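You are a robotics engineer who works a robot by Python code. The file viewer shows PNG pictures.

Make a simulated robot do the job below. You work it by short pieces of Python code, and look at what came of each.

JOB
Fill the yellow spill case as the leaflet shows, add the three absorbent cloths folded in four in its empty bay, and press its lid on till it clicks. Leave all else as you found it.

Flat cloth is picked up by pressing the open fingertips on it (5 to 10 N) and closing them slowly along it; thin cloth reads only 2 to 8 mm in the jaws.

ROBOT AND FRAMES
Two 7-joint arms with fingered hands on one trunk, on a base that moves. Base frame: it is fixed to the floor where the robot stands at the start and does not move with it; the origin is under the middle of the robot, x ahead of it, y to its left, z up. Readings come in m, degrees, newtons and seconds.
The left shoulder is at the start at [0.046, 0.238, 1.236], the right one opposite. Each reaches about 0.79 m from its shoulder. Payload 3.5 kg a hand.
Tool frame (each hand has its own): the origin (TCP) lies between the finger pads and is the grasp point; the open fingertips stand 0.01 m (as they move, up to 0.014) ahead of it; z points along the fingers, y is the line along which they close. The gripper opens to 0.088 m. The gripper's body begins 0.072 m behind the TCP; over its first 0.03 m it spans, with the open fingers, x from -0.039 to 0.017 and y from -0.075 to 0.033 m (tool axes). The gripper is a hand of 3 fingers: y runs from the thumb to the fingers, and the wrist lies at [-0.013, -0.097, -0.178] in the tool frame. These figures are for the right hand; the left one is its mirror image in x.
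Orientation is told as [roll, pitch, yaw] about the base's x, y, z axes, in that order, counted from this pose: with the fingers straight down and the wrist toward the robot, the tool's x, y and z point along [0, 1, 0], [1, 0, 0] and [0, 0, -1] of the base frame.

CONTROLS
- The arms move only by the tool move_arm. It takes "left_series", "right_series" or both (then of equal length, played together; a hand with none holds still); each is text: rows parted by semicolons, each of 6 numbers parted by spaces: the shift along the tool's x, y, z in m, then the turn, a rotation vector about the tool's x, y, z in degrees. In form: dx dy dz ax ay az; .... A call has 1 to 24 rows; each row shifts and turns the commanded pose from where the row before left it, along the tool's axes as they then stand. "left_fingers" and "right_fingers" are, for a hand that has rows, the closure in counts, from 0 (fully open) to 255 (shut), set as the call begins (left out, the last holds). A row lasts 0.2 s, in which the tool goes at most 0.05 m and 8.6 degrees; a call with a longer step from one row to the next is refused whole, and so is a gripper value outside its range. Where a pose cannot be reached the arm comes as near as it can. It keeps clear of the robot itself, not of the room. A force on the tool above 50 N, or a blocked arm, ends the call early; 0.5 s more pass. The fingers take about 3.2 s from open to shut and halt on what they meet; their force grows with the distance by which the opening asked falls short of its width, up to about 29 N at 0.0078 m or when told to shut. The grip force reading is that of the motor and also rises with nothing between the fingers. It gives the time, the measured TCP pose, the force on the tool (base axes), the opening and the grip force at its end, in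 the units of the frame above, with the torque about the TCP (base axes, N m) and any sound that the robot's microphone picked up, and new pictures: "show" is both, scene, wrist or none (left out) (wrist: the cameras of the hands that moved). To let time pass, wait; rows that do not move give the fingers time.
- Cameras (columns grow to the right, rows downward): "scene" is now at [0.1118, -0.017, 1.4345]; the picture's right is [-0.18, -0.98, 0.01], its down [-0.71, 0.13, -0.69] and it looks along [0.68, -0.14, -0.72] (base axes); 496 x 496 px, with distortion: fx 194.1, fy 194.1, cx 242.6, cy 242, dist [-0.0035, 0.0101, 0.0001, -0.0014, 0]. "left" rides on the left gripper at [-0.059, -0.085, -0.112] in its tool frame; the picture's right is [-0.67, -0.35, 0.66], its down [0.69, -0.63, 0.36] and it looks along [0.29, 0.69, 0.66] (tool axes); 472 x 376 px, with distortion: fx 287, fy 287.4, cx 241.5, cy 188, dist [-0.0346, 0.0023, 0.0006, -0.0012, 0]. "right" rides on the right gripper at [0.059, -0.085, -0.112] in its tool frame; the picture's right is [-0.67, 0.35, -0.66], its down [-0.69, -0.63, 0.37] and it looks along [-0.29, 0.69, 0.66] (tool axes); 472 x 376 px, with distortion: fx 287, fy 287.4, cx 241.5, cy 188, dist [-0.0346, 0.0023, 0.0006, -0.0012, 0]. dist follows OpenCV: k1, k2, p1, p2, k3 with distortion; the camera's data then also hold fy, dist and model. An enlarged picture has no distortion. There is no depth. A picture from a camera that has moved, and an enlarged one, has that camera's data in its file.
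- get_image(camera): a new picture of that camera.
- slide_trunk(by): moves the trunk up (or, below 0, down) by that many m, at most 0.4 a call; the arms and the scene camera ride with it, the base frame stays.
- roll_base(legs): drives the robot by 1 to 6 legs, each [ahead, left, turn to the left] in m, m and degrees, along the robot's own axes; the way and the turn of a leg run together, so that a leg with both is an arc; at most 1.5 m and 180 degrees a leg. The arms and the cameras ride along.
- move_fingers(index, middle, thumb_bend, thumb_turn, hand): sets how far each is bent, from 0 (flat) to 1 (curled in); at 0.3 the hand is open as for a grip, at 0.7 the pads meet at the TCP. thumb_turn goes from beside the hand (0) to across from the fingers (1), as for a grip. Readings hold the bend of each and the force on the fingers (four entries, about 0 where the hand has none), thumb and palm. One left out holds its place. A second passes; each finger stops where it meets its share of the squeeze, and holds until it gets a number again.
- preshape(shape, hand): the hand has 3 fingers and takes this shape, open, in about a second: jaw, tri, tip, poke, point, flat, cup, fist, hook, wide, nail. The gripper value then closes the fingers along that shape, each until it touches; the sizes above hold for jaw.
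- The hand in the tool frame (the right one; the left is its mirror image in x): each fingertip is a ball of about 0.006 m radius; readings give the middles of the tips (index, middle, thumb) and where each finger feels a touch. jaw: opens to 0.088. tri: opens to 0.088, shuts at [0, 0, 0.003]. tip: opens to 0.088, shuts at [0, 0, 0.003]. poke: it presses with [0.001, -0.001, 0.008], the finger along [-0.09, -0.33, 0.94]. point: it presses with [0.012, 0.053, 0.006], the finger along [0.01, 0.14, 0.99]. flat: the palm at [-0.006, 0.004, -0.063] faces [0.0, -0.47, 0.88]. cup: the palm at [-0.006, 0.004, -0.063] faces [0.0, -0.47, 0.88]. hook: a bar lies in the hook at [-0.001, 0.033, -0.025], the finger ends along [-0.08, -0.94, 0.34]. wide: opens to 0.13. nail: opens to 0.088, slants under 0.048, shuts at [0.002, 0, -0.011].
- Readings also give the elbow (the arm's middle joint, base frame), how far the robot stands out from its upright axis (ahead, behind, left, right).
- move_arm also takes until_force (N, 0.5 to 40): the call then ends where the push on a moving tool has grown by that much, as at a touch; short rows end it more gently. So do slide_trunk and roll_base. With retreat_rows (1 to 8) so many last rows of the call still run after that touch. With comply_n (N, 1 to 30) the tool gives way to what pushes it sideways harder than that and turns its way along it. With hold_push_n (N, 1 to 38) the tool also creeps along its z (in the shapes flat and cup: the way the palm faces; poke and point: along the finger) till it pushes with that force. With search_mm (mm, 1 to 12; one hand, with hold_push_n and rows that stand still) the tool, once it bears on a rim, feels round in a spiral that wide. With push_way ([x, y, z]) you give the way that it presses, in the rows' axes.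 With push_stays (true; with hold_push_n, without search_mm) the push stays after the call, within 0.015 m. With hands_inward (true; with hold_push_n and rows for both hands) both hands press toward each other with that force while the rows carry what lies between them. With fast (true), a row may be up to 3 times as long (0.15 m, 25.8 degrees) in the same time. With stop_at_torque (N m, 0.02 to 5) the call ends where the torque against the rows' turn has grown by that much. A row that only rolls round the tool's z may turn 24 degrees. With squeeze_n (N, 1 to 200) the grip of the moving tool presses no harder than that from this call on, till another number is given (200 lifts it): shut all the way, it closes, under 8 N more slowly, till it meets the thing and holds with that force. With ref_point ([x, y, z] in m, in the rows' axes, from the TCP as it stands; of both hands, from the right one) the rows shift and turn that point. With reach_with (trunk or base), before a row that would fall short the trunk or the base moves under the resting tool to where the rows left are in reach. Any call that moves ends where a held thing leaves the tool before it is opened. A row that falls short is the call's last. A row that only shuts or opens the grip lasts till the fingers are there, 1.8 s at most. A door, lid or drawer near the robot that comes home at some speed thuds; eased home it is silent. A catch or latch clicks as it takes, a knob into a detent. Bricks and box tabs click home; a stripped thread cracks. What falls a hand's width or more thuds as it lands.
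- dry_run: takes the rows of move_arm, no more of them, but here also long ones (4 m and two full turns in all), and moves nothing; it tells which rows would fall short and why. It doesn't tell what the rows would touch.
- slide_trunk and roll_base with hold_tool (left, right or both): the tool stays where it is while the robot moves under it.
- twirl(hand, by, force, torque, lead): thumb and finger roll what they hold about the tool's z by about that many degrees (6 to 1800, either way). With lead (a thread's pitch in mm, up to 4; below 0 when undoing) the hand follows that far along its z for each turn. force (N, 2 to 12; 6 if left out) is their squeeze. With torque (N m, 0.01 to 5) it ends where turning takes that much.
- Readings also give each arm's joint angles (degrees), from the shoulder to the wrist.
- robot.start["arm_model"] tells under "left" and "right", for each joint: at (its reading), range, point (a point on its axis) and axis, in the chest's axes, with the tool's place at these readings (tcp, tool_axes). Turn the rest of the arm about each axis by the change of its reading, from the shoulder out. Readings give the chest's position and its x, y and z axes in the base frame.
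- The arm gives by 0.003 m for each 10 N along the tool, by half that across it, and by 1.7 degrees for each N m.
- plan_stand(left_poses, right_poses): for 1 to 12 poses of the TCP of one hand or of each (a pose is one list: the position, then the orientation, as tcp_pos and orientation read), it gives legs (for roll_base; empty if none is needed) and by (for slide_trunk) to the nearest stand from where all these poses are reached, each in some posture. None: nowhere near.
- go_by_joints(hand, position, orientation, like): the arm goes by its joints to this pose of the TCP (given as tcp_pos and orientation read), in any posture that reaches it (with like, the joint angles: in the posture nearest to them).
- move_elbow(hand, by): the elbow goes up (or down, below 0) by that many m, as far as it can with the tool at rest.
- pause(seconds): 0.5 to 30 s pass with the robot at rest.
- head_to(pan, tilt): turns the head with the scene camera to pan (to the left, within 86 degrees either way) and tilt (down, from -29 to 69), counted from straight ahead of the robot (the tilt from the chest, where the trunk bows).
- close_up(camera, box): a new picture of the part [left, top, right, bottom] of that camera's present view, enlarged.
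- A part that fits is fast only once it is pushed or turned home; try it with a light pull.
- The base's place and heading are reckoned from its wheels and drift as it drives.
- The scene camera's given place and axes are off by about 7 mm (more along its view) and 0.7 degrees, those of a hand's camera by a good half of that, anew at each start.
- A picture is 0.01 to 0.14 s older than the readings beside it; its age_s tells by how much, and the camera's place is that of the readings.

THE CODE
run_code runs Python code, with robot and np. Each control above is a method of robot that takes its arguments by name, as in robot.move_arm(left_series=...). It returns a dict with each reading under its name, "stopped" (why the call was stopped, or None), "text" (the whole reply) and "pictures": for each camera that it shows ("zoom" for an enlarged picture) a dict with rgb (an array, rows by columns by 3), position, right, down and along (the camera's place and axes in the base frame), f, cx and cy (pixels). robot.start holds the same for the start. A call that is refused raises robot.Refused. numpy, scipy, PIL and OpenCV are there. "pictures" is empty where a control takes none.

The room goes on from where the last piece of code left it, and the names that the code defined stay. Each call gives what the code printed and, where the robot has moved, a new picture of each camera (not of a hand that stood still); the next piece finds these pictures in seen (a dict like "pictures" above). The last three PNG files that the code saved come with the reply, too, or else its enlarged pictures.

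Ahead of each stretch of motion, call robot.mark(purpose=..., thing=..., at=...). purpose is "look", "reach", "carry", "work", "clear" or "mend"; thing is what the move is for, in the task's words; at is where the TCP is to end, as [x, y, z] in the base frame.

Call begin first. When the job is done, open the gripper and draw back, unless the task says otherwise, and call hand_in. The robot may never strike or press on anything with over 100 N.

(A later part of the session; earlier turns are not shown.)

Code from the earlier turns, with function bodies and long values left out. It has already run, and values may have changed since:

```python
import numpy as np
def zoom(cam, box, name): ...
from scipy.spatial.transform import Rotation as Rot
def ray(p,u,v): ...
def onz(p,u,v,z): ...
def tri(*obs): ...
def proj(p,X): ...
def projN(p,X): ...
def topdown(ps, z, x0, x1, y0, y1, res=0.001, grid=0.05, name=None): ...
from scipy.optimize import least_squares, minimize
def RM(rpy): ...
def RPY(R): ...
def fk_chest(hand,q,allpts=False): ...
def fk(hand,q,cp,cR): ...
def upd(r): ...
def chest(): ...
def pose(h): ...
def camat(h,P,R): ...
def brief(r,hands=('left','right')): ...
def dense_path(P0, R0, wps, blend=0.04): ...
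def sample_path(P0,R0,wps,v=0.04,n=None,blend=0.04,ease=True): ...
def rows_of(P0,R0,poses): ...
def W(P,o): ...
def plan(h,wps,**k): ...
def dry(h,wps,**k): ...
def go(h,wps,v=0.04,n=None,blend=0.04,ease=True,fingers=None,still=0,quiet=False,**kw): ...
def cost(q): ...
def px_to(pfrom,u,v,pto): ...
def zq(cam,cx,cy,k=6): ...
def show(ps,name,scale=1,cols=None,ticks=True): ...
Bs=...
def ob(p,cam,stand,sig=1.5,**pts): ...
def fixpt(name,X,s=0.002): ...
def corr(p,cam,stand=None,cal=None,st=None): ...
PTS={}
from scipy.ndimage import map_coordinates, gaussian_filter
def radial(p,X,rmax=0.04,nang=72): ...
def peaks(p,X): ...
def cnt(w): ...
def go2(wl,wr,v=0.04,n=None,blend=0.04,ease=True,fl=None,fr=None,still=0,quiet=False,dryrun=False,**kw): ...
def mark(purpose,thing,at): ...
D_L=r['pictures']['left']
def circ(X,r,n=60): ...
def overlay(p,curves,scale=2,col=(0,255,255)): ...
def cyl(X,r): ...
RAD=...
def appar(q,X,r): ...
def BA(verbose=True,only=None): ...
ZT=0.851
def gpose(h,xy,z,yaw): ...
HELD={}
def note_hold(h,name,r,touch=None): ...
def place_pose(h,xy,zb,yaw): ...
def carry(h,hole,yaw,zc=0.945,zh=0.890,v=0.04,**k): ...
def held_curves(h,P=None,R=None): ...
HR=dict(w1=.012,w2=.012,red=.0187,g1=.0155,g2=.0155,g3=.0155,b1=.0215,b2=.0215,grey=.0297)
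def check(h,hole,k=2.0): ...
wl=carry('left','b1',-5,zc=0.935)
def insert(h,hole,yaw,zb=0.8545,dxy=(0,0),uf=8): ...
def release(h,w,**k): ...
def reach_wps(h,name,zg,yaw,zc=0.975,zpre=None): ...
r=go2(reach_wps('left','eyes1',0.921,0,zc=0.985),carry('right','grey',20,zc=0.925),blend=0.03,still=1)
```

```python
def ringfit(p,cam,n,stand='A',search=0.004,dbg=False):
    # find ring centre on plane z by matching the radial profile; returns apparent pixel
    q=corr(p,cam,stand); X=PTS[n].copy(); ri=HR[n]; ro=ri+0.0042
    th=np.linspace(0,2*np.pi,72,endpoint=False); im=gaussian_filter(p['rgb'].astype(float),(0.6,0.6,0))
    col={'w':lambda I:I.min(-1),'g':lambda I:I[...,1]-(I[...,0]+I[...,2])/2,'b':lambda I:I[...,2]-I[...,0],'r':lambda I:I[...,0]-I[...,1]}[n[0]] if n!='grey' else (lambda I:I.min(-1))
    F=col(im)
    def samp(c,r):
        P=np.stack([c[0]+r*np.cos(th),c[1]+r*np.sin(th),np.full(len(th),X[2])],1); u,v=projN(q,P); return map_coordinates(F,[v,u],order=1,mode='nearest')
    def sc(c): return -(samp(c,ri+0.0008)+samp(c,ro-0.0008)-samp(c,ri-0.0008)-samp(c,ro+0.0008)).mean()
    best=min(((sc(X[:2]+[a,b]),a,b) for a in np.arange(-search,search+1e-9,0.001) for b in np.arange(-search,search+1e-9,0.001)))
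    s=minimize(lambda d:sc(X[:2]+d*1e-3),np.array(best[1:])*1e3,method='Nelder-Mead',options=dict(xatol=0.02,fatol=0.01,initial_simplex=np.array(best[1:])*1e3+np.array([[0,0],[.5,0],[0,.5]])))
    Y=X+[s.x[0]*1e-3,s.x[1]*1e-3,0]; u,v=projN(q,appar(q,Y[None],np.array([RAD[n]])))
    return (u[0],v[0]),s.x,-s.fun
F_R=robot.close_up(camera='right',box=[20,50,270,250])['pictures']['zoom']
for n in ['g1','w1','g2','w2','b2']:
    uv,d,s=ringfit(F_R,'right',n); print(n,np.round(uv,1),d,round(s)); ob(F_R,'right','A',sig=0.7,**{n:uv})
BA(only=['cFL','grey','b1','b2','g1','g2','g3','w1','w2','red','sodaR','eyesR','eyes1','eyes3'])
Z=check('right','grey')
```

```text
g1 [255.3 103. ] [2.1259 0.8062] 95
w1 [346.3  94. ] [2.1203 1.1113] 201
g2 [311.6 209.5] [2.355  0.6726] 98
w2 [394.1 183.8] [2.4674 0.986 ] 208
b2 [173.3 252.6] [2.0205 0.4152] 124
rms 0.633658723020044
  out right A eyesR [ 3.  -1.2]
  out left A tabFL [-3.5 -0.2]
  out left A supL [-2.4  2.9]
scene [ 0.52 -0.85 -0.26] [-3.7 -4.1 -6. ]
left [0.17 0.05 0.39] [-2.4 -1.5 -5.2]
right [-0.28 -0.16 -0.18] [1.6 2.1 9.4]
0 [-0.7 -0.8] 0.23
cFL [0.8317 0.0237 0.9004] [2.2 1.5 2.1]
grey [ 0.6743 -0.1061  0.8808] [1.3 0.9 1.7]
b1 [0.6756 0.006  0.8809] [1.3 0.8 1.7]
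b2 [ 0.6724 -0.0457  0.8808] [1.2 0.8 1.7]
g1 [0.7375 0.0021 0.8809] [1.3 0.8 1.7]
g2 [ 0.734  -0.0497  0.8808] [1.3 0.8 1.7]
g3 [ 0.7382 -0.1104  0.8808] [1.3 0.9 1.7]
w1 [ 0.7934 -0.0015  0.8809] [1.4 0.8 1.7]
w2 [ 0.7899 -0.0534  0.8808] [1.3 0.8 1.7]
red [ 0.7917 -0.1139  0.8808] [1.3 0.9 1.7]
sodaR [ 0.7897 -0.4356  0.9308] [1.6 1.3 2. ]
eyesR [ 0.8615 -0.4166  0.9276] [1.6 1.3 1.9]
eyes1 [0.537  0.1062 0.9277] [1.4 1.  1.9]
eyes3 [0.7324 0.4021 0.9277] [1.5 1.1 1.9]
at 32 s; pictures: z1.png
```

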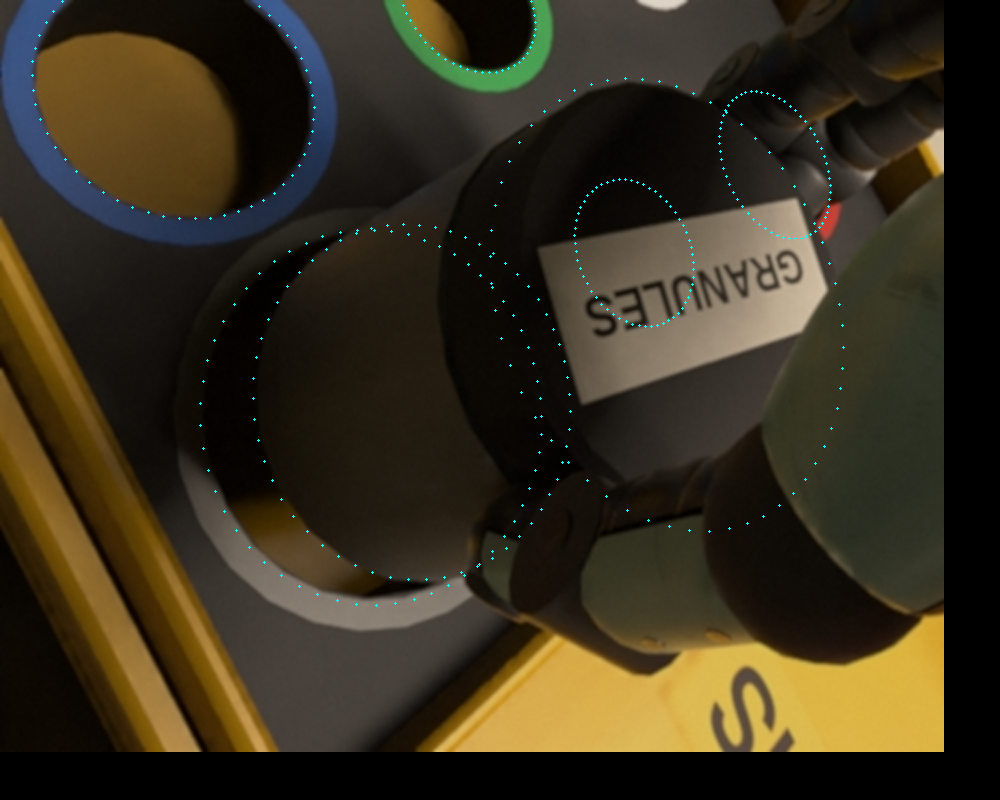

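```python
ZT=0.8517
r=insert('right','grey',20,zb=0.855)
P,R=pose('right'); zb=(P+R@HELD['right']['b'])[2]
if zb<0.860:
    mark('clear','grey GRANULES jar',[P[0],P[1],0.97])
    release('right',0.066)
    mark('reach','second blue SODA bottle',[*PTS['sodaR'][:2],0.916])
    r=go('right',reach_wps('right','sodaR',0.916,5,zc=0.975,zpre=0.955),blend=0.03,still=1)
    Z=zq('right',*proj(corr(robot.get_image(camera='right')['pictures']['right'],'right'),PTS['sodaR']-[0,0,0.03]),1.7)
    show([overlay(corr(Z,'right'),cyl(PTS['sodaR'],0.0195)+cyl(PTS['eyesR'],0.0135))],'z1.png')
```

```text
t=33.6 stop=None
 right P=[0.6742, -0.107, 0.9113] O=[-0.1, -0.1, 20.0] F=[-1.4, -0.3, 1.1] T=[-0.04, -0.21, 0.16] open=0.0538 grip=14.9 ff=[1.9, 9.3, 0.0, 0.1, 11.9, 0.1] q=[51.0, 26.2, -54.8, 98.2, 52.4, -89.5, 76.8]
 base=[0.1821, -0.0971, 0.4] chest=[0.1713, -0.0987, 1.2306]
 extra={'right_touch': [[0.0052, 0.0279, 0.0051], [-0.008, 0.0258, 0.0032], [-0.0001, -0.0265, 0.0022]], "right joints allow a turn about the tool's z of": [80.0, -130.0]}
bottom at [ 0.6744 -0.1058  0.8563]
t=38.8 stop=None
 right P=[0.7892, -0.4349, 0.9552] O=[-0.1, 0.0, 5.0] F=[-0.3, -1.1, 0.4] T=[0.15, -0.09, 0.26] open=0.0668 grip=0.0 ff=[0.0, 0.0, 0.1, 0.0, 0.0, 0.0] q=[45.8, 53.6, -33.3, 78.6, 72.2, -70.8, 40.0]
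 base=[0.1821, -0.0971, 0.4] chest=[0.1714, -0.1, 1.2306]
 extra={"right joints allow a turn about the tool's z of": [110.0, -70.0]}
at 39 s; pictures: scene, right, z1.png
```

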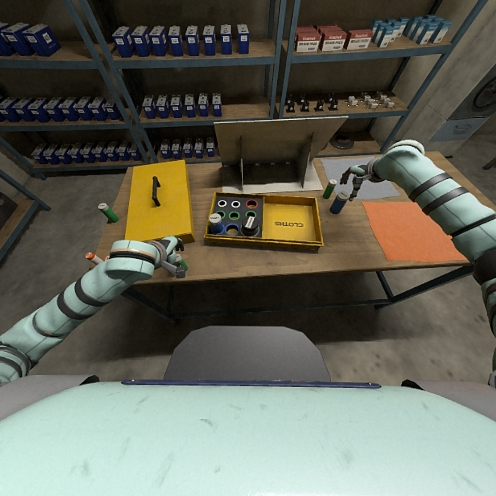

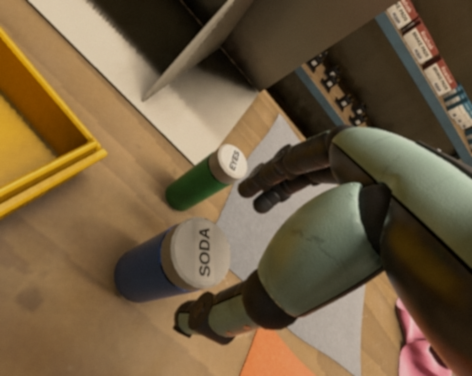

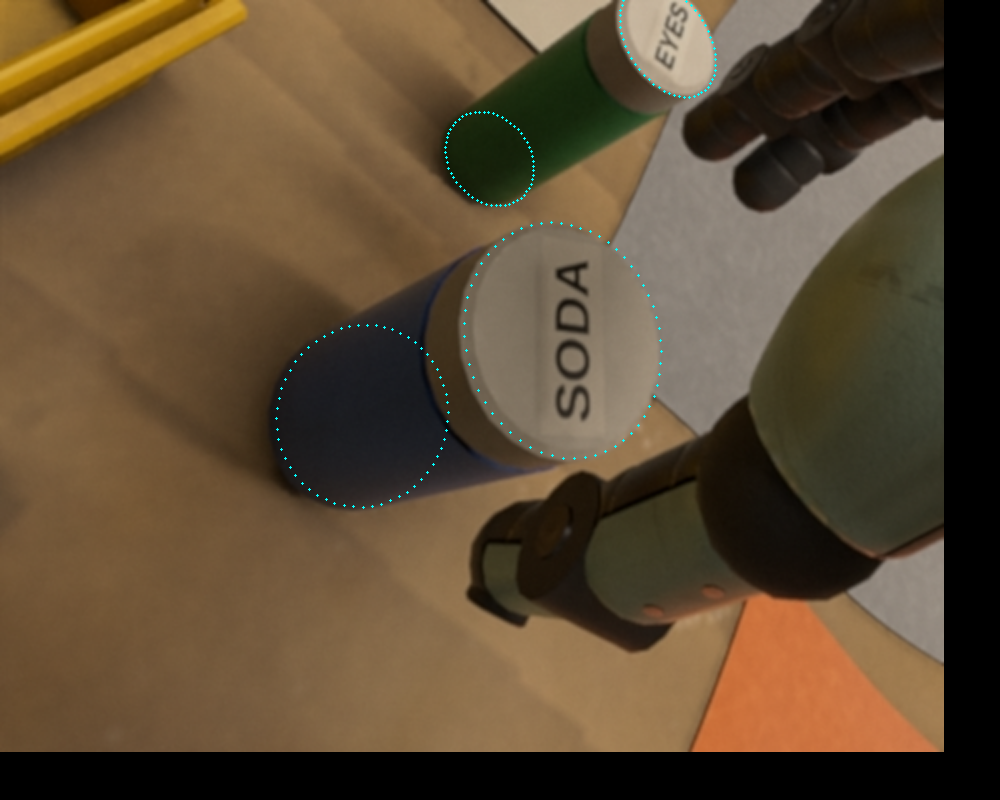

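```python
def grip(h,sq=14):
    r=upd(robot.move_arm(**{h+'_series':'0 0 0 0 0 0',h+'_fingers':255},squeeze_n=sq)); print('grip',r[h+'_opening'],r[h+'_grip_force'],r[h+'_finger forces'],r.get(h+'_touch')); return r
r=go('right',[gpose('right',PTS['sodaR'],0.916,5)],v=0.02,fingers=cnt(0.056),quiet=True)
r=grip('right'); note_hold('right','sodaR',0.0195,r['right_touch'])
mark('carry','second blue SODA bottle',place_pose('right',PTS['b2'],0.856,10)[0])
r=go('right',carry('right','b2',10,zc=0.945),blend=0.025,still=1)
Z=check('right','b2')
```

```text
grip 0.0335 10.7 [7.5, 2.9, 0.0, 0.0, 10.5, 0.0] [[0.0042, 0.0194, 0.0034], [-0.0079, 0.0171, 0.0027], [0.0, -0.0214, 0.0021]]
seen [-0.0015 -0.0005  0.0636] felt [ 0.0002 -0.0008]
t=45.7 stop=None
 right P=[0.6727, -0.0459, 0.9543] O=[0.0, -0.1, 10.0] F=[-1.5, -0.6, 0.3] T=[-0.05, -0.04, 0.12] open=0.0311 grip=13.8 ff=[9.4, 4.8, 0.1, 0.0, 13.9, 0.0] q=[62.3, 17.3, -59.1, 92.8, 58.6, -103.9, 98.7]
 base=[0.1821, -0.0971, 0.4] chest=[0.1715, -0.0984, 1.2306]
 extra={'right_touch': [[0.0038, 0.0196, 0.0033], [-0.0072, 0.0165, 0.0031], [0.0008, -0.0195, 0.0033]], "right joints allow a turn about the tool's z of": [60.0, -130.0]}
at 46 s; pictures: scene, right, z1.png
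```

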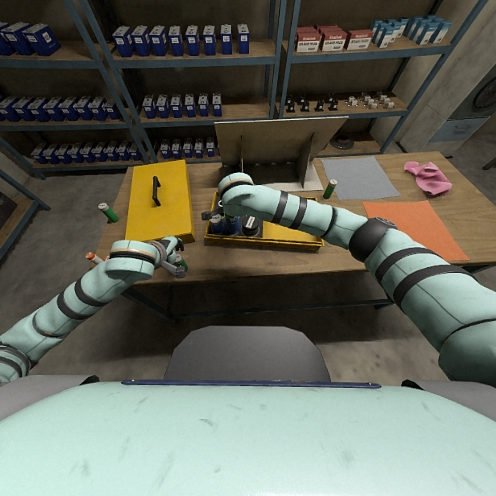

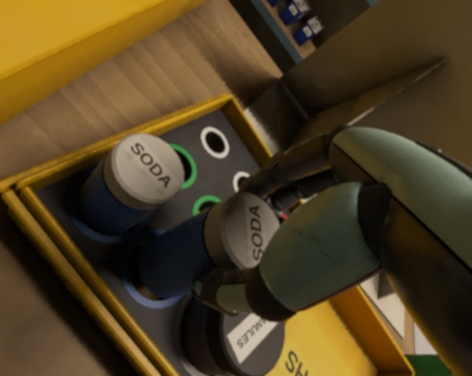

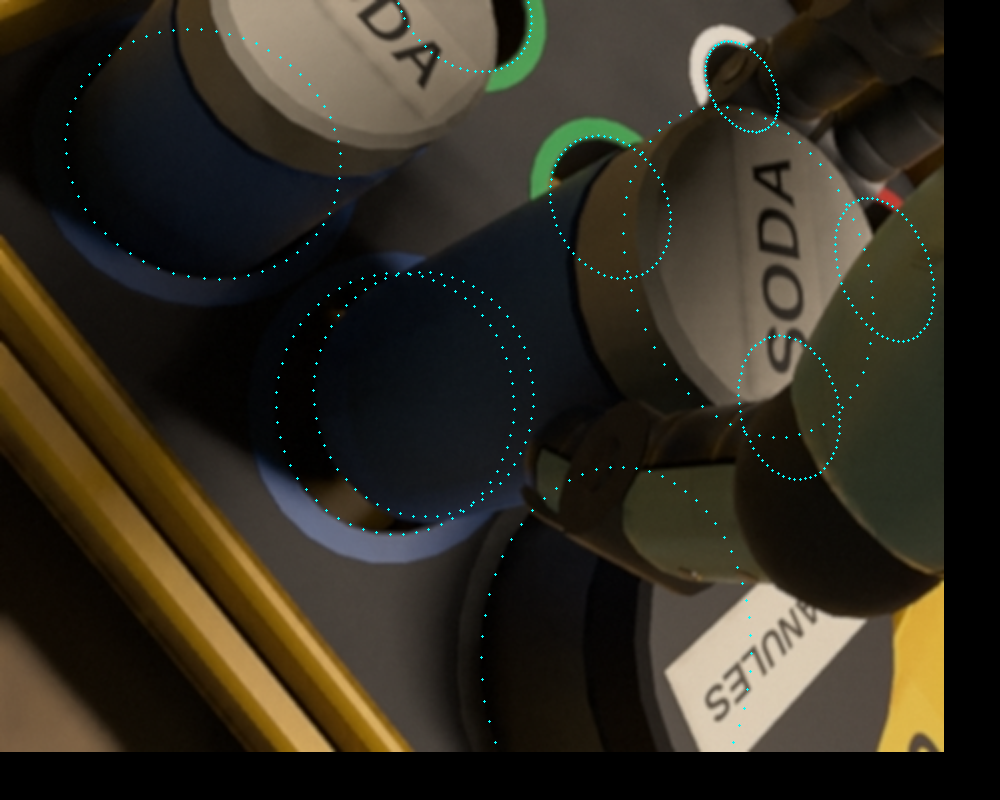

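```python
def seat(h,hole,yaw,wopen,thing,**k):
    r=insert(h,hole,yaw,zb=0.855,**k)
    P,R=pose(h); zb=(P+R@HELD[h]['b'])[2]
    if zb>0.860: print('NOT SEATED'); return False
    mark('clear',thing,[P[0],P[1],0.97]); return True
if seat('right','b2',10,0.05,'second blue SODA bottle'):
    r=upd(robot.move_arm(left_series='0 0 0 0 0 0',right_series='0 0 0 0 0 0',left_fingers=255,right_fingers=cnt(0.050),squeeze_n=12)); brief(r)
    note_hold('left','eyes1',0.0135,r['left_touch'])
    mark('carry','first green EYES bottle',place_pose('left',PTS['g2'],0.856,-25)[0])
    wl=carry('left','g2',-25,zc=0.950); wr=reach_wps('right','eyesR',0.921,5,zc=0.975)
    go2(wl,wr,dryrun=True,blend=0.025)
    for w in (wl,wr): print([ (x[0],RPY(x[1]).round()) for x in w])
```

```text
t=47.5 stop=None
 right P=[0.6729, -0.0462, 0.9206] O=[0.0, -0.2, 10.0] F=[-1.0, 0.3, 3.9] T=[-0.23, -0.07, 0.13] open=0.0311 grip=13.8 ff=[9.3, 4.9, 0.1, 0.0, 14.2, 0.0] q=[59.8, 16.6, -61.5, 89.9, 53.3, -98.2, 96.8]
 base=[0.1821, -0.0971, 0.4] chest=[0.1709, -0.0986, 1.2307]
 extra={'right_touch': [[0.0039, 0.0187, 0.0038], [-0.0071, 0.0179, 0.0029], [0.0003, -0.0199, 0.0019]], "right joints allow a turn about the tool's z of": [70.0, -120.0]}
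bottom at [ 0.6723 -0.0461  0.857 ]
t=49.5 stop=None
 left P=[0.5377, 0.1047, 0.9206] O=[-0.5, -0.2, -0.1] F=[-1.2, 1.7, 0.6] T=[-0.27, -0.05, -0.27] open=0.0204 grip=11.7 ff=[7.1, 4.9, 0.1, 0.0, 11.6, 0.0] q=[12.2, 45.0, -30.4, 138.5, 50.9, -109.2, 88.1]
 right P=[0.6731, -0.0462, 0.9195] O=[0.0, -0.1, 9.9] F=[-0.4, 0.5, 1.0] T=[-0.19, -0.03, 0.13] open=0.0507 grip=0.1 ff=[0.1, 0.1, 0.1, 0.0, 0.0, 0.1] q=[59.8, 16.5, -61.6, 89.8, 53.2, -98.1, 96.8]
 base=[0.1821, -0.0971, 0.4] chest=[0.1713, -0.0984, 1.2306]
 extra={'left_mean force': [-1.17, 1.77, 0.51], 'left_touch': [[-0.0042, 0.0112, 0.0025], [0.0081, 0.0115, 0.0037], [-0.001, -0.0148, 0.0016]], 'right_mean force': [-0.64, 0.56, 2.03], "left joints allow a turn about the tool's z of": [230.0, -60.0], "right joints allow a turn about the tool's z of": [70.0, -120.0]}
seen [ 0.0021 -0.001   0.0689] felt [ 0.002 -0.001]
16 left hand would fall short: row 4 (row 4: joint 4 at its end (1 is at the shoulder); short by 0.009 m and 0.0 degrees; the last pose is in reach with the trunk moved by -0.05 m; with reach_with the robot looks for a place from which the rows are in reach)
left fingertips at the last pose, as now bent (base frame): [[0.745, -0.063, 0.955], [0.751, -0.049, 0.954], [0.717, -0.044, 0.956]]
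right fingertips at the last pose, as now bent (base frame): [[0.892, -0.407, 0.917], [0.894, -0.421, 0.917], [0.83, -0.418, 0.917]]
[(array([0.5377, 0.1047, 1.0239]), array([-0., -0., -0.])), (array([ 0.7342, -0.0513,  1.0239]), array([ -0.,  -0., -25.])), (array([ 0.7342, -0.0513,  0.9589]), array([ -0.,  -0., -25.]))]
[(array([ 0.6731, -0.0462,  0.975 ]), array([ 0., -0., 10.])), (array([ 0.8614, -0.4156,  0.975 ]), array([0., 0., 5.])), (array([ 0.8614, -0.4156,  0.921 ]), array([0., 0., 5.]))]
at 50 s; pictures: scene, right, left
```

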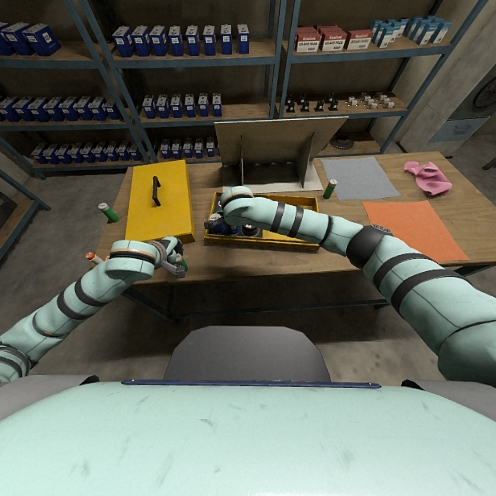

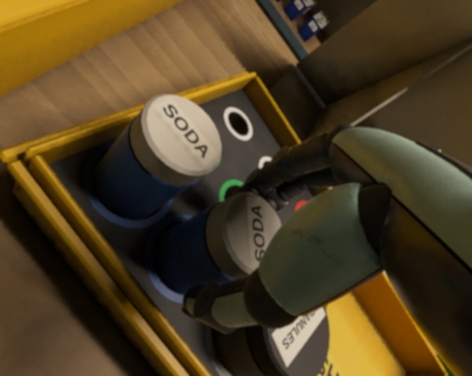

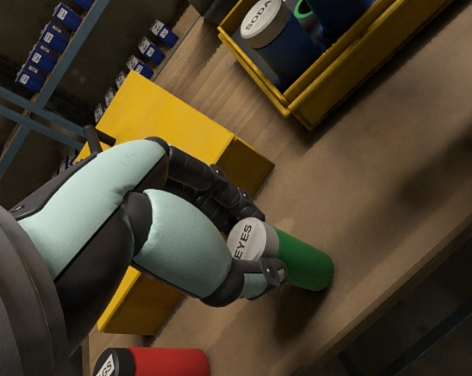

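```python
P,R=pose('left')
wl=[(P+[0.002,0,0.035],R),W([0.59,0.075,1.02],[0,0,-6])]+wl[1:]
d=go2(wl,wr,dryrun=True,blend=0.025)
if 'every row is in reach' in d['text']:
    r=go2(wl,wr,blend=0.025,still=1)
    Z=check('left','g2')
```

```text
16 every row is in reach
left fingertips at the last pose, as now bent (base frame): [[0.745, -0.063, 0.955], [0.751, -0.049, 0.955], [0.717, -0.044, 0.956]]
right fingertips at the last pose, as now bent (base frame): [[0.892, -0.407, 0.917], [0.894, -0.421, 0.917], [0.83, -0.418, 0.917]]
t=54.0 stop=None
 left P=[0.7342, -0.0508, 0.958] O=[-0.3, -0.1, -24.9] F=[-1.4, 0.2, 0.3] T=[0.0, -0.1, 0.09] open=0.0204 grip=11.8 ff=[7.1, 4.8, 0.0, 0.0, 11.5, 0.1] q=[49.6, 21.6, -34.8, 89.8, 58.8, -92.1, 51.5]
 right P=[0.8625, -0.415, 0.9205] O=[0.0, 0.0, 5.2] F=[-1.4, -2.1, 0.6] T=[0.26, -0.22, 0.16] open=0.0508 grip=0.0 ff=[0.0, 0.0, 0.1, 0.0, 0.0, 0.0] q=[59.2, 40.0, -40.7, 47.4, 72.4, -58.6, 23.7]
 base=[0.1821, -0.0971, 0.4] chest=[0.173, -0.1003, 1.23]
 extra={'left_touch': [[-0.0039, 0.0109, 0.0023], [0.007, 0.0109, 0.0031], [-0.0012, -0.0151, 0.0021]], "left joints allow a turn about the tool's z of": [90.0, -90.0], "right joints allow a turn about the tool's z of": [60.0, -20.0]}
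at 54 s; pictures: scene, right, left, z1.png
```

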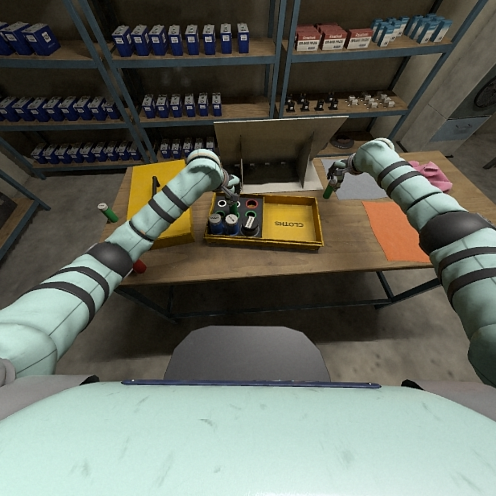

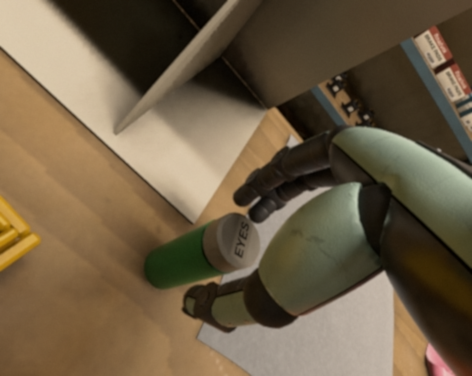

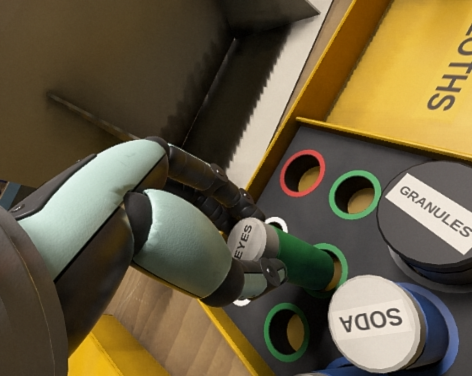

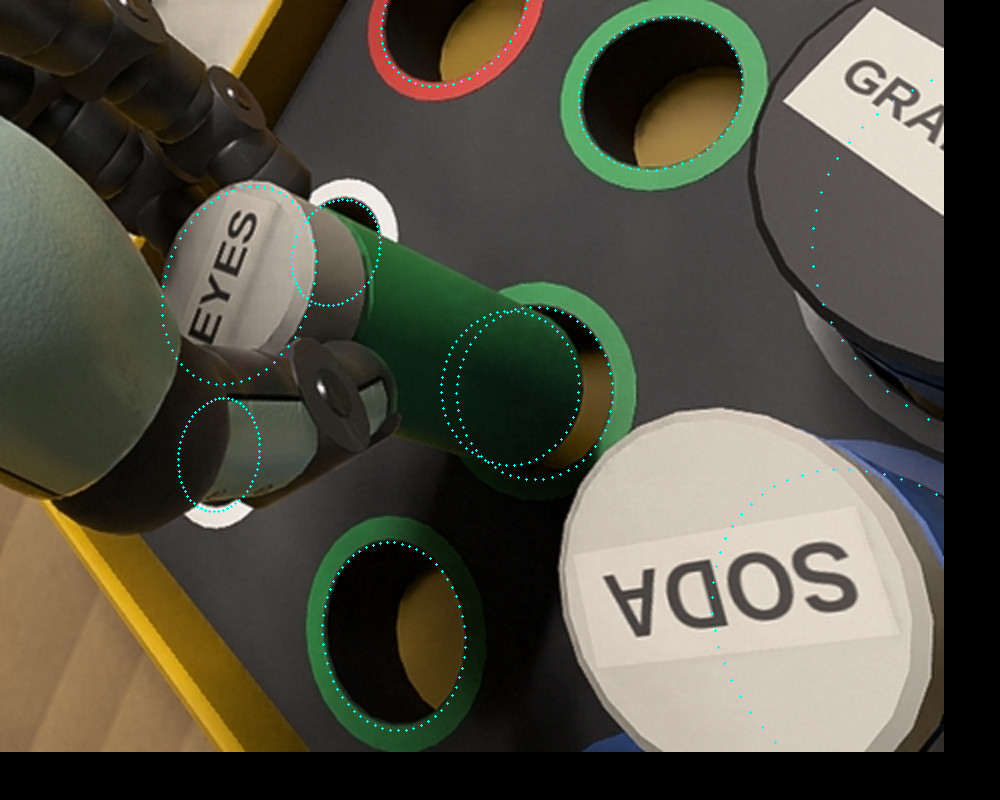

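```python
hF=tri((corr(Bs[3],'scene'),161,145),(corr(D_L,'left'),151,110)); hN=tri((corr(Bs[3],'scene'),161,247),(corr(D_L,'left'),172,129)); print(hF,hN)
if seat('left','g2',-25,0.038,'first green EYES bottle'):
    r=upd(robot.move_arm(left_series='0 0 0 0 0 0',right_series='0 0 0 0 0 0',left_fingers=cnt(0.037),right_fingers=255,squeeze_n=12)); brief(r)
    note_hold('right','eyesR',0.0135,r['right_touch'])
    mark('carry','second green EYES bottle',place_pose('right',PTS['g3'],0.856,20)[0])
    wr=carry('right','g3',20,zc=0.935); wl=reach_wps('left','eyes3',0.921,10,zc=0.995,zpre=0.95)
    d=go2(wl,wr,dryrun=True,blend=0.025)
    if 'every row is in reach' in d['text'] and max(hF[0][2],hN[0][2])<0.965:
        r=go2(wl,wr,blend=0.025,still=1)
        Z=check('right','g3')
        Z=zq('left',*proj(corr(robot.get_image(camera='left')['pictures']['left'],'left'),PTS['eyes3']-[0,0,0.03]),2)
        show([overlay(corr(Z,'left'),cyl(PTS['eyes3'],0.0135))],'z2.png')
```

```text
(array([0.8514, 0.2431, 0.9466]), [0.0001, 0.0001]) (array([0.7515, 0.2179, 0.9502]), [0.0002, 0.0002])
t=55.8 stop=None
 left P=[0.7347, -0.0514, 0.9249] O=[-0.3, -0.2, -24.9] F=[-1.0, 1.6, 2.5] T=[-0.29, -0.11, -0.04] open=0.0207 grip=11.9 ff=[7.2, 4.6, 0.1, 0.0, 11.8, 0.0] q=[47.3, 20.7, -36.4, 86.7, 54.5, -86.0, 48.4]
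 base=[0.1821, -0.0971, 0.4] chest=[0.1723, -0.1004, 1.2301]
 extra={'left_touch': [[-0.0037, 0.0112, 0.0039], [0.0082, 0.0113, 0.0027], [-0.0005, -0.0149, 0.0022]], "left joints allow a turn about the tool's z of": [90.0, -90.0]}
bottom at [ 0.7347 -0.0496  0.856 ]
t=57.9 stop=None
 left P=[0.735, -0.0514, 0.9238] O=[-0.3, -0.1, -24.9] F=[-0.4, 1.3, 1.4] T=[-0.22, 0.14, -0.06] open=0.0371 grip=0.2 ff=[0.1, 0.0, 0.1, 0.0, 0.1, 0.1] q=[47.2, 20.7, -36.5, 86.7, 54.5, -85.9, 48.4]
 right P=[0.8621, -0.4149, 0.92] O=[0.0, 0.0, 5.3] F=[-0.5, -2.0, 0.5] T=[0.29, -0.11, 0.19] open=0.0204 grip=11.0 ff=[7.4, 2.9, 0.0, 0.0, 10.8, 0.0] q=[59.1, 40.1, -40.7, 47.5, 72.4, -58.6, 23.8]
 base=[0.1821, -0.0971, 0.4] chest=[0.173, -0.1005, 1.23]
 extra={'left_mean force': [-0.62, 1.45, 1.63], 'right_mean force': [-0.68, -2.15, 0.68], 'right_touch': [[0.0051, 0.0126, 0.0025], [-0.0068, 0.0101, 0.0025], [-0.0004, -0.0148, 0.0023]], "left joints allow a turn about the tool's z of": [90.0, -90.0], "right joints allow a turn about the tool's z of": [60.0, -20.0]}
seen [-0.0017 -0.0008  0.0683] felt [ 0.0008 -0.0009]
17 every row is in reach
left fingertips at the last pose, as now bent (base frame): [[0.758, 0.4, 0.946], [0.755, 0.414, 0.945], [0.707, 0.397, 0.947]]
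right fingertips at the last pose, as now bent (base frame): [[0.752, -0.1, 0.956], [0.757, -0.115, 0.956], [0.722, -0.117, 0.957]]
t=62.5 stop=None
 left P=[0.7332, 0.401, 0.9484] O=[-0.3, 0.2, 9.9] F=[-1.6, 0.3, -0.4] T=[-0.06, -0.12, -0.09] open=0.0371 grip=0.0 ff=[0.1, 0.0, 0.0, 0.0, 0.0, 0.0] q=[29.2, 53.2, -3.5, 75.9, 68.8, -78.6, 31.7]
 right P=[0.7403, -0.1104, 0.959] O=[0.0, 0.1, 19.8] F=[-1.3, -1.2, -0.8] T=[0.09, -0.2, 0.22] open=0.0192 grip=12.1 ff=[8.6, 3.2, 0.0, 0.0, 11.3, 0.0] q=[62.9, 27.3, -54.8, 86.2, 62.1, -84.1, 70.1]
 base=[0.1821, -0.0971, 0.4] chest=[0.1726, -0.0979, 1.2293]
 extra={'right_touch': [[0.002, 0.0122, 0.0041], [-0.0084, 0.0103, 0.0031], [0.001, -0.0144, 0.0028]], "left joints allow a turn about the tool's z of": [60.0, -110.0], "right joints allow a turn about the tool's z of": [100.0, -90.0]}
at 62 s; pictures: scene, right, left, z1.png, z2.png
```

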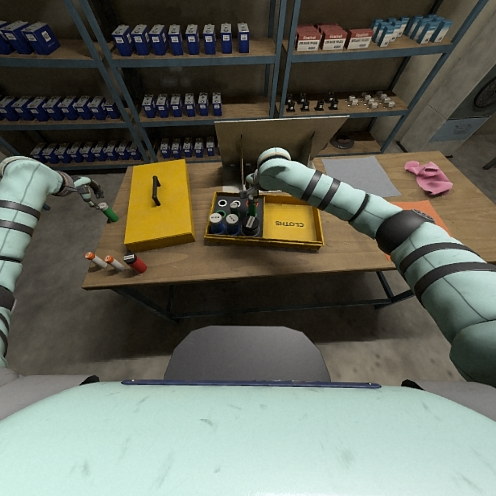

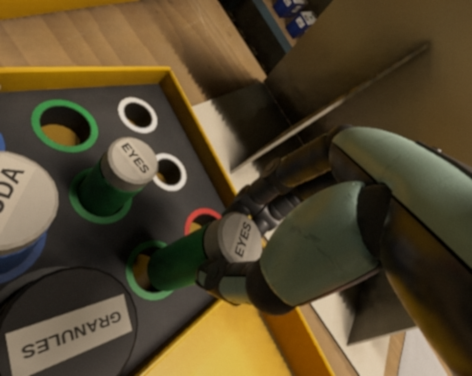

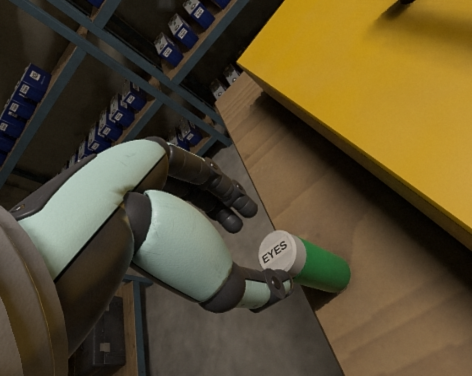

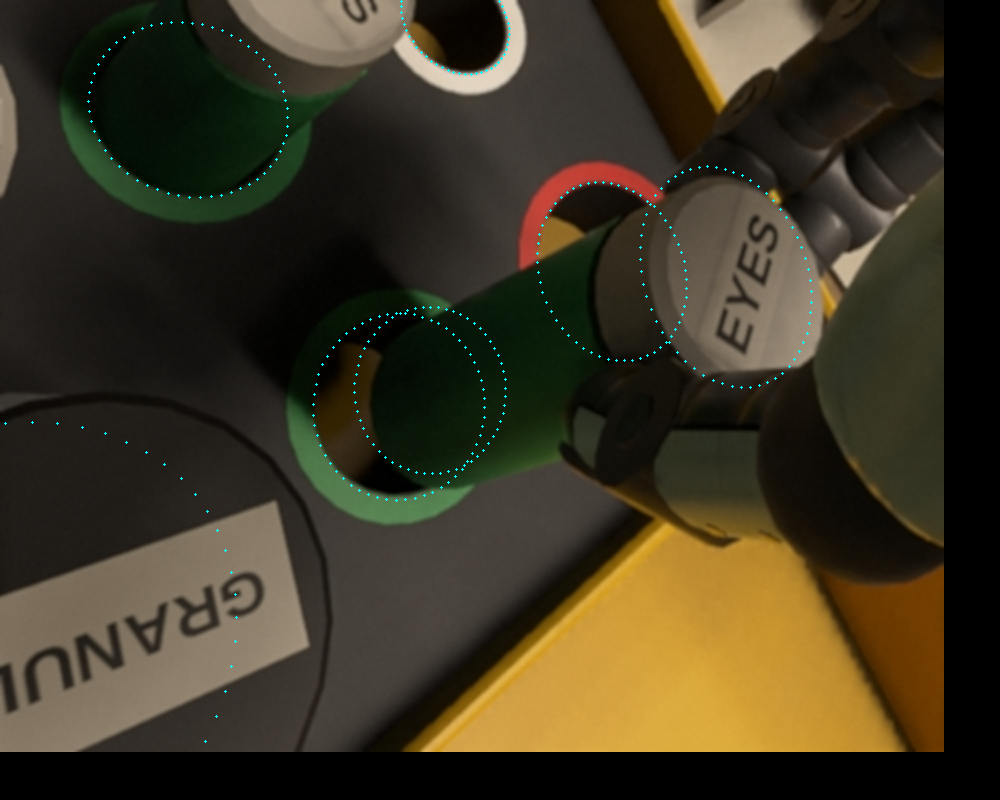

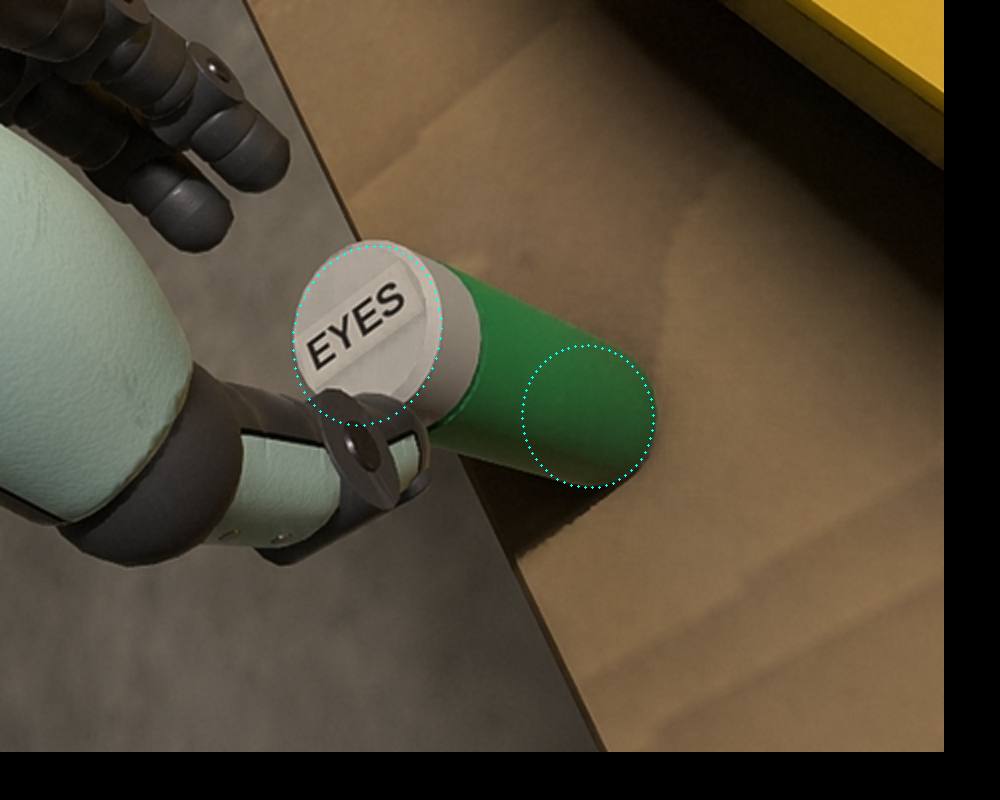

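```python
def fix_hold(h,z,db,dt):
    # db, dt: pixel offsets (actual - predicted) in the 2x overlay for bottom and top
    q=corr(z,h); P,R=pose(h); d=HELD[h]; b=P+R@d['b']; t=b+R@d['ax']*d['h']
    b2=onz(q,*(proj(q,b)+np.array(db)/2),b[2]); t2=onz(q,*(proj(q,t)+np.array(dt)/2),t[2])
    print('shift bottom',b2-b,'top',t2-t)
    d['b']=R.T@(b2-P); a=R.T@(t2-b2); d['ax']=a/np.linalg.norm(a)
Z=check('right','g3')
fix_hold('right',Z,(17,13),(10,13))
Z=check('right','g3')
```

```text
shift bottom [ 0.0014 -0.0034  0.    ] top [ 0.0003 -0.002   0.    ]
at 62 s; pictures: z1.png
```

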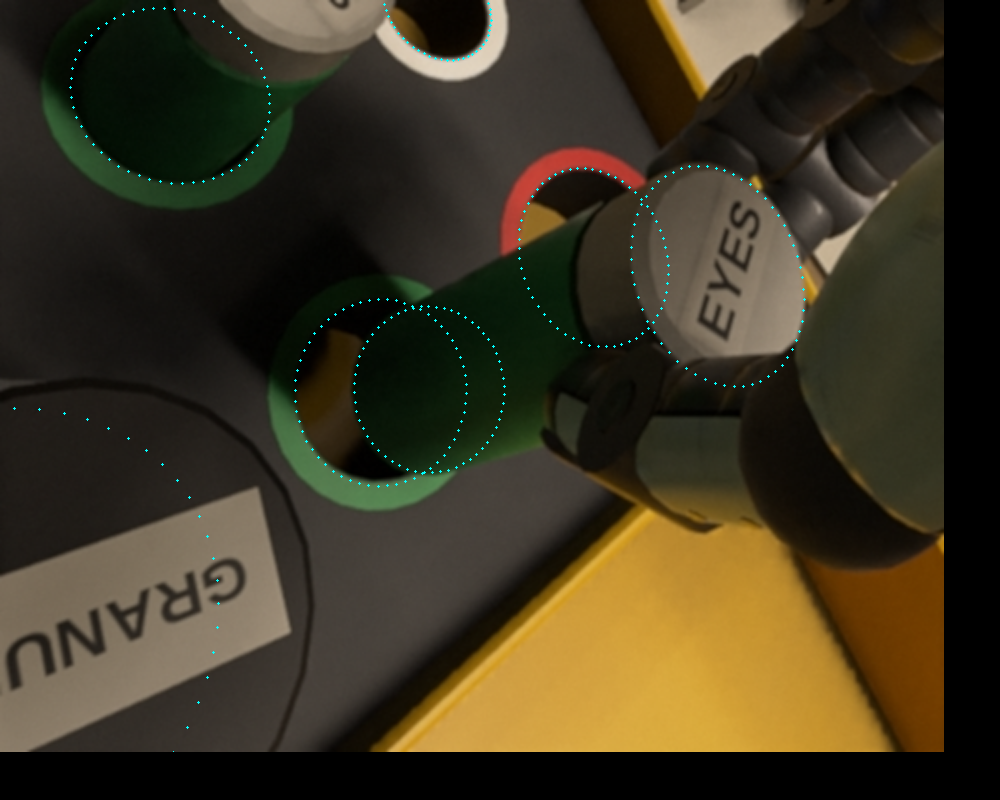

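```python
if seat('right','g3',20,0.038,'second green EYES bottle'):
    r=release('right',0.037)
    P,R=pose('right')
    mark('reach','third green EYES bottle',[*PTS['eyes3'][:2],0.921])
    r=go2([gpose('left',PTS['eyes3'],0.921,10)],[(P+[0,0,0.06],R),W([0.58,-0.42,1.0],[0,0,10])],blend=0.03,fl=cnt(0.04))
    r=grip('left',12); note_hold('left','eyes3',0.0135,r['left_touch'])
    mark('carry','third green EYES bottle',place_pose('left',PTS['g1'],0.856,-25)[0])
    wl=carry('left','g1',-25,zc=0.968); wl[1]=(wl[1][0]-[0,0,0.012],wl[1][1])
    r=go('left',wl,blend=0.03,still=1)
    Z=check('left','g1')
```

```text
t=64.4 stop=None
 right P=[0.739, -0.1085, 0.9252] O=[1.1, 0.2, 19.8] F=[-1.6, -1.3, 2.3] T=[0.04, -0.3, 0.23] open=0.0189 grip=12.5 ff=[9.1, 4.1, 0.0, 0.0, 12.6, 0.0] q=[60.0, 25.8, -55.9, 83.1, 58.0, -78.6, 67.9]
 base=[0.1821, -0.0971, 0.4] chest=[0.1715, -0.0979, 1.2293]
 extra={'right_touch': [[0.0033, 0.0125, 0.0043], [-0.0068, 0.0096, 0.0025], [0.0, -0.0145, 0.0023]], "right joints allow a turn about the tool's z of": [100.0, -90.0]}
bottom at [ 0.7386 -0.1103  0.8569]
t=69.3 stop=None
 left P=[0.7331, 0.401, 0.9211] O=[0.1, -0.2, 9.9] F=[-1.4, 1.5, 0.2] T=[-0.24, -0.05, -0.12] open=0.0393 grip=0.0 ff=[0.1, 0.0, 0.1, 0.0, 0.0, 0.0] q=[28.1, 51.2, -4.4, 73.4, 65.7, -73.7, 28.8]
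 right P=[0.5807, -0.4213, 0.9985] O=[0.4, 0.0, 10.3] F=[0.8, -1.0, 0.5] T=[0.05, 0.12, 0.22] open=0.037 grip=0.1 ff=[0.1, 0.1, 0.0, 0.1, 0.1, 0.0] q=[21.9, 94.2, -31.2, 131.4, 71.4, -57.0, 65.6]
 base=[0.1821, -0.0971, 0.4] chest=[0.1713, -0.0995, 1.2291]
 extra={"left joints allow a turn about the tool's z of": [60.0, -110.0], "right joints allow a turn about the tool's z of": [60.0, -140.0]}
grip 0.022 9.0 [4.9, 3.0, 0.1, 0.0, 8.0, 0.0] [[-0.0043, 0.0127, 0.0033], [0.0086, 0.0126, 0.0038], [-0.0004, -0.0128, 0.0018]]
seen [ 0.0011 -0.0009  0.0692] felt [0.0018 0.0007]
t=75.3 stop=None
 left P=[0.7366, 0.0007, 0.9596] O=[0.1, 0.0, -24.6] F=[-1.0, 0.9, -0.4] T=[-0.06, -0.07, -0.09] open=0.0221 grip=12.2 ff=[7.4, 4.7, 0.0, 0.1, 11.6, 0.0] q=[46.9, 27.8, -31.8, 92.5, 62.8, -91.2, 47.4]
 base=[0.1821, -0.0971, 0.4] chest=[0.1718, -0.1008, 1.2295]
 extra={'left_touch': [[-0.0035, 0.0129, 0.0025], [0.0081, 0.0115, 0.002], [-0.0001, -0.0133, 0.0026]], "left joints allow a turn about the tool's z of": [100.0, -120.0]}
at 75 s; pictures: scene, right, left, z1.png
```

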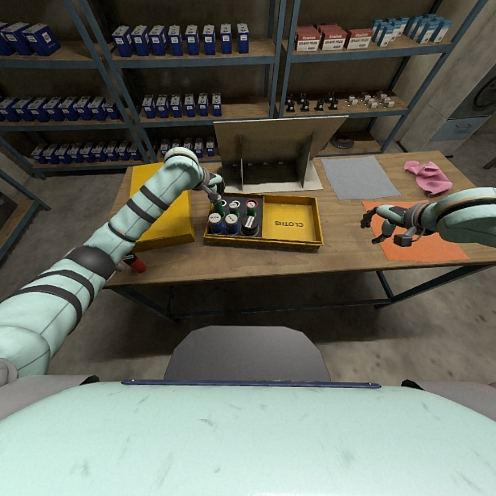

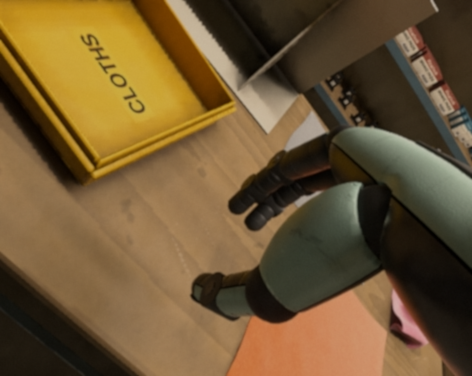

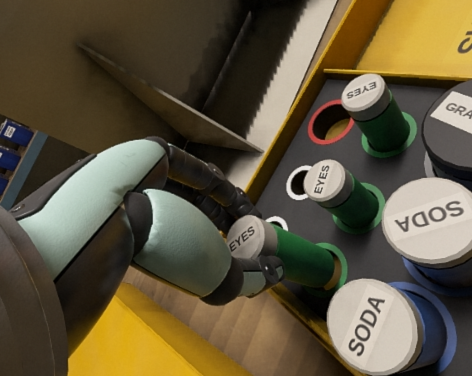

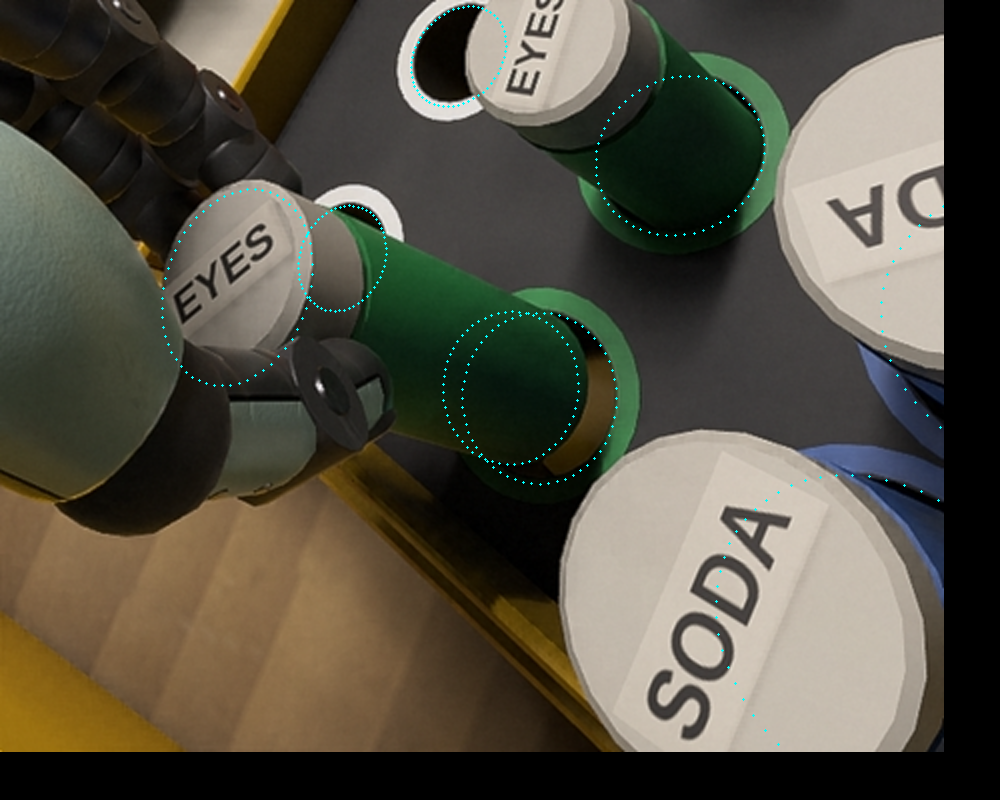

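```python
Z=zq('left',*proj(corr(seen['left'],'left'),pose('left')[0]+pose('left')[1]@HELD['left']['b']+[0,0,0.015]),2.0)
fix_hold('left',Z,(6,-2),(1,-5))
if seat('left','g1',-25,0.038,'third green EYES bottle'):
    r=release('left',0.037)
    mark('reach','red BAGS container',[*PTS['bags'][:2],0.922])
    w=reach_wps('left','bags',0.922,0,zc=0.972,zpre=0.955)
    P,R=pose('left')
    rows=plan('left',w,blend=0.03)
    r=upd(robot.move_arm(left_series='; '.join(rows+['0 0 0 0 0 0']),left_fingers=cnt(0.037))); brief(r,('left',))
    G_L=robot.get_image(camera='left')['pictures']['left']
    Z=zq('left',*proj(corr(G_L,'left'),PTS['bags']+[0,0.025,-0.03]),1.6)
    show([overlay(corr(Z,'left'),cyl(PTS['bags'],0.0165)+cyl(PTS['pH2'],0.01)+cyl(PTS['pH1'],0.01))],'z2.png')
```

```text
shift bottom [-0.0009 -0.0009  0.    ] top [ 0.0003 -0.0006  0.    ]
t=77.2 stop=None
 left P=[0.7354, 0.0018, 0.9252] O=[0.6, -0.7, -25.2] F=[-1.0, 0.5, 4.6] T=[-0.13, -0.05, 0.09] open=0.0211 grip=11.9 ff=[7.0, 5.5, 0.0, 0.0, 11.1, 0.1] q=[43.8, 27.1, -33.4, 90.6, 57.6, -84.5, 43.5]
 base=[0.1821, -0.0971, 0.4] chest=[0.1713, -0.1009, 1.2296]
 extra={'left_touch': [[-0.0041, 0.013, 0.003], [0.0082, 0.0125, 0.0036], [0.0015, -0.0132, 0.0024]], "left joints allow a turn about the tool's z of": [100.0, -120.0]}
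bottom at [0.737  0.0026 0.856 ]
t=82.4 stop=None
 left P=[0.5332, 0.2411, 0.9522] O=[-0.2, -0.3, 0.0] F=[-1.4, 0.9, 0.1] T=[-0.15, -0.05, -0.01] open=0.0363 grip=0.0 ff=[0.0, 0.1, 0.0, 0.0, 0.0, 0.1] q=[-7.3, 57.6, 2.0, 135.8, 65.5, -89.0, 61.6]
 base=[0.1821, -0.0971, 0.4] chest=[0.1701, -0.0997, 1.2301]
 extra={"left joints allow a turn about the tool's z of": [290.0, -50.0]}
at 82 s; pictures: scene, left, z2.png
```

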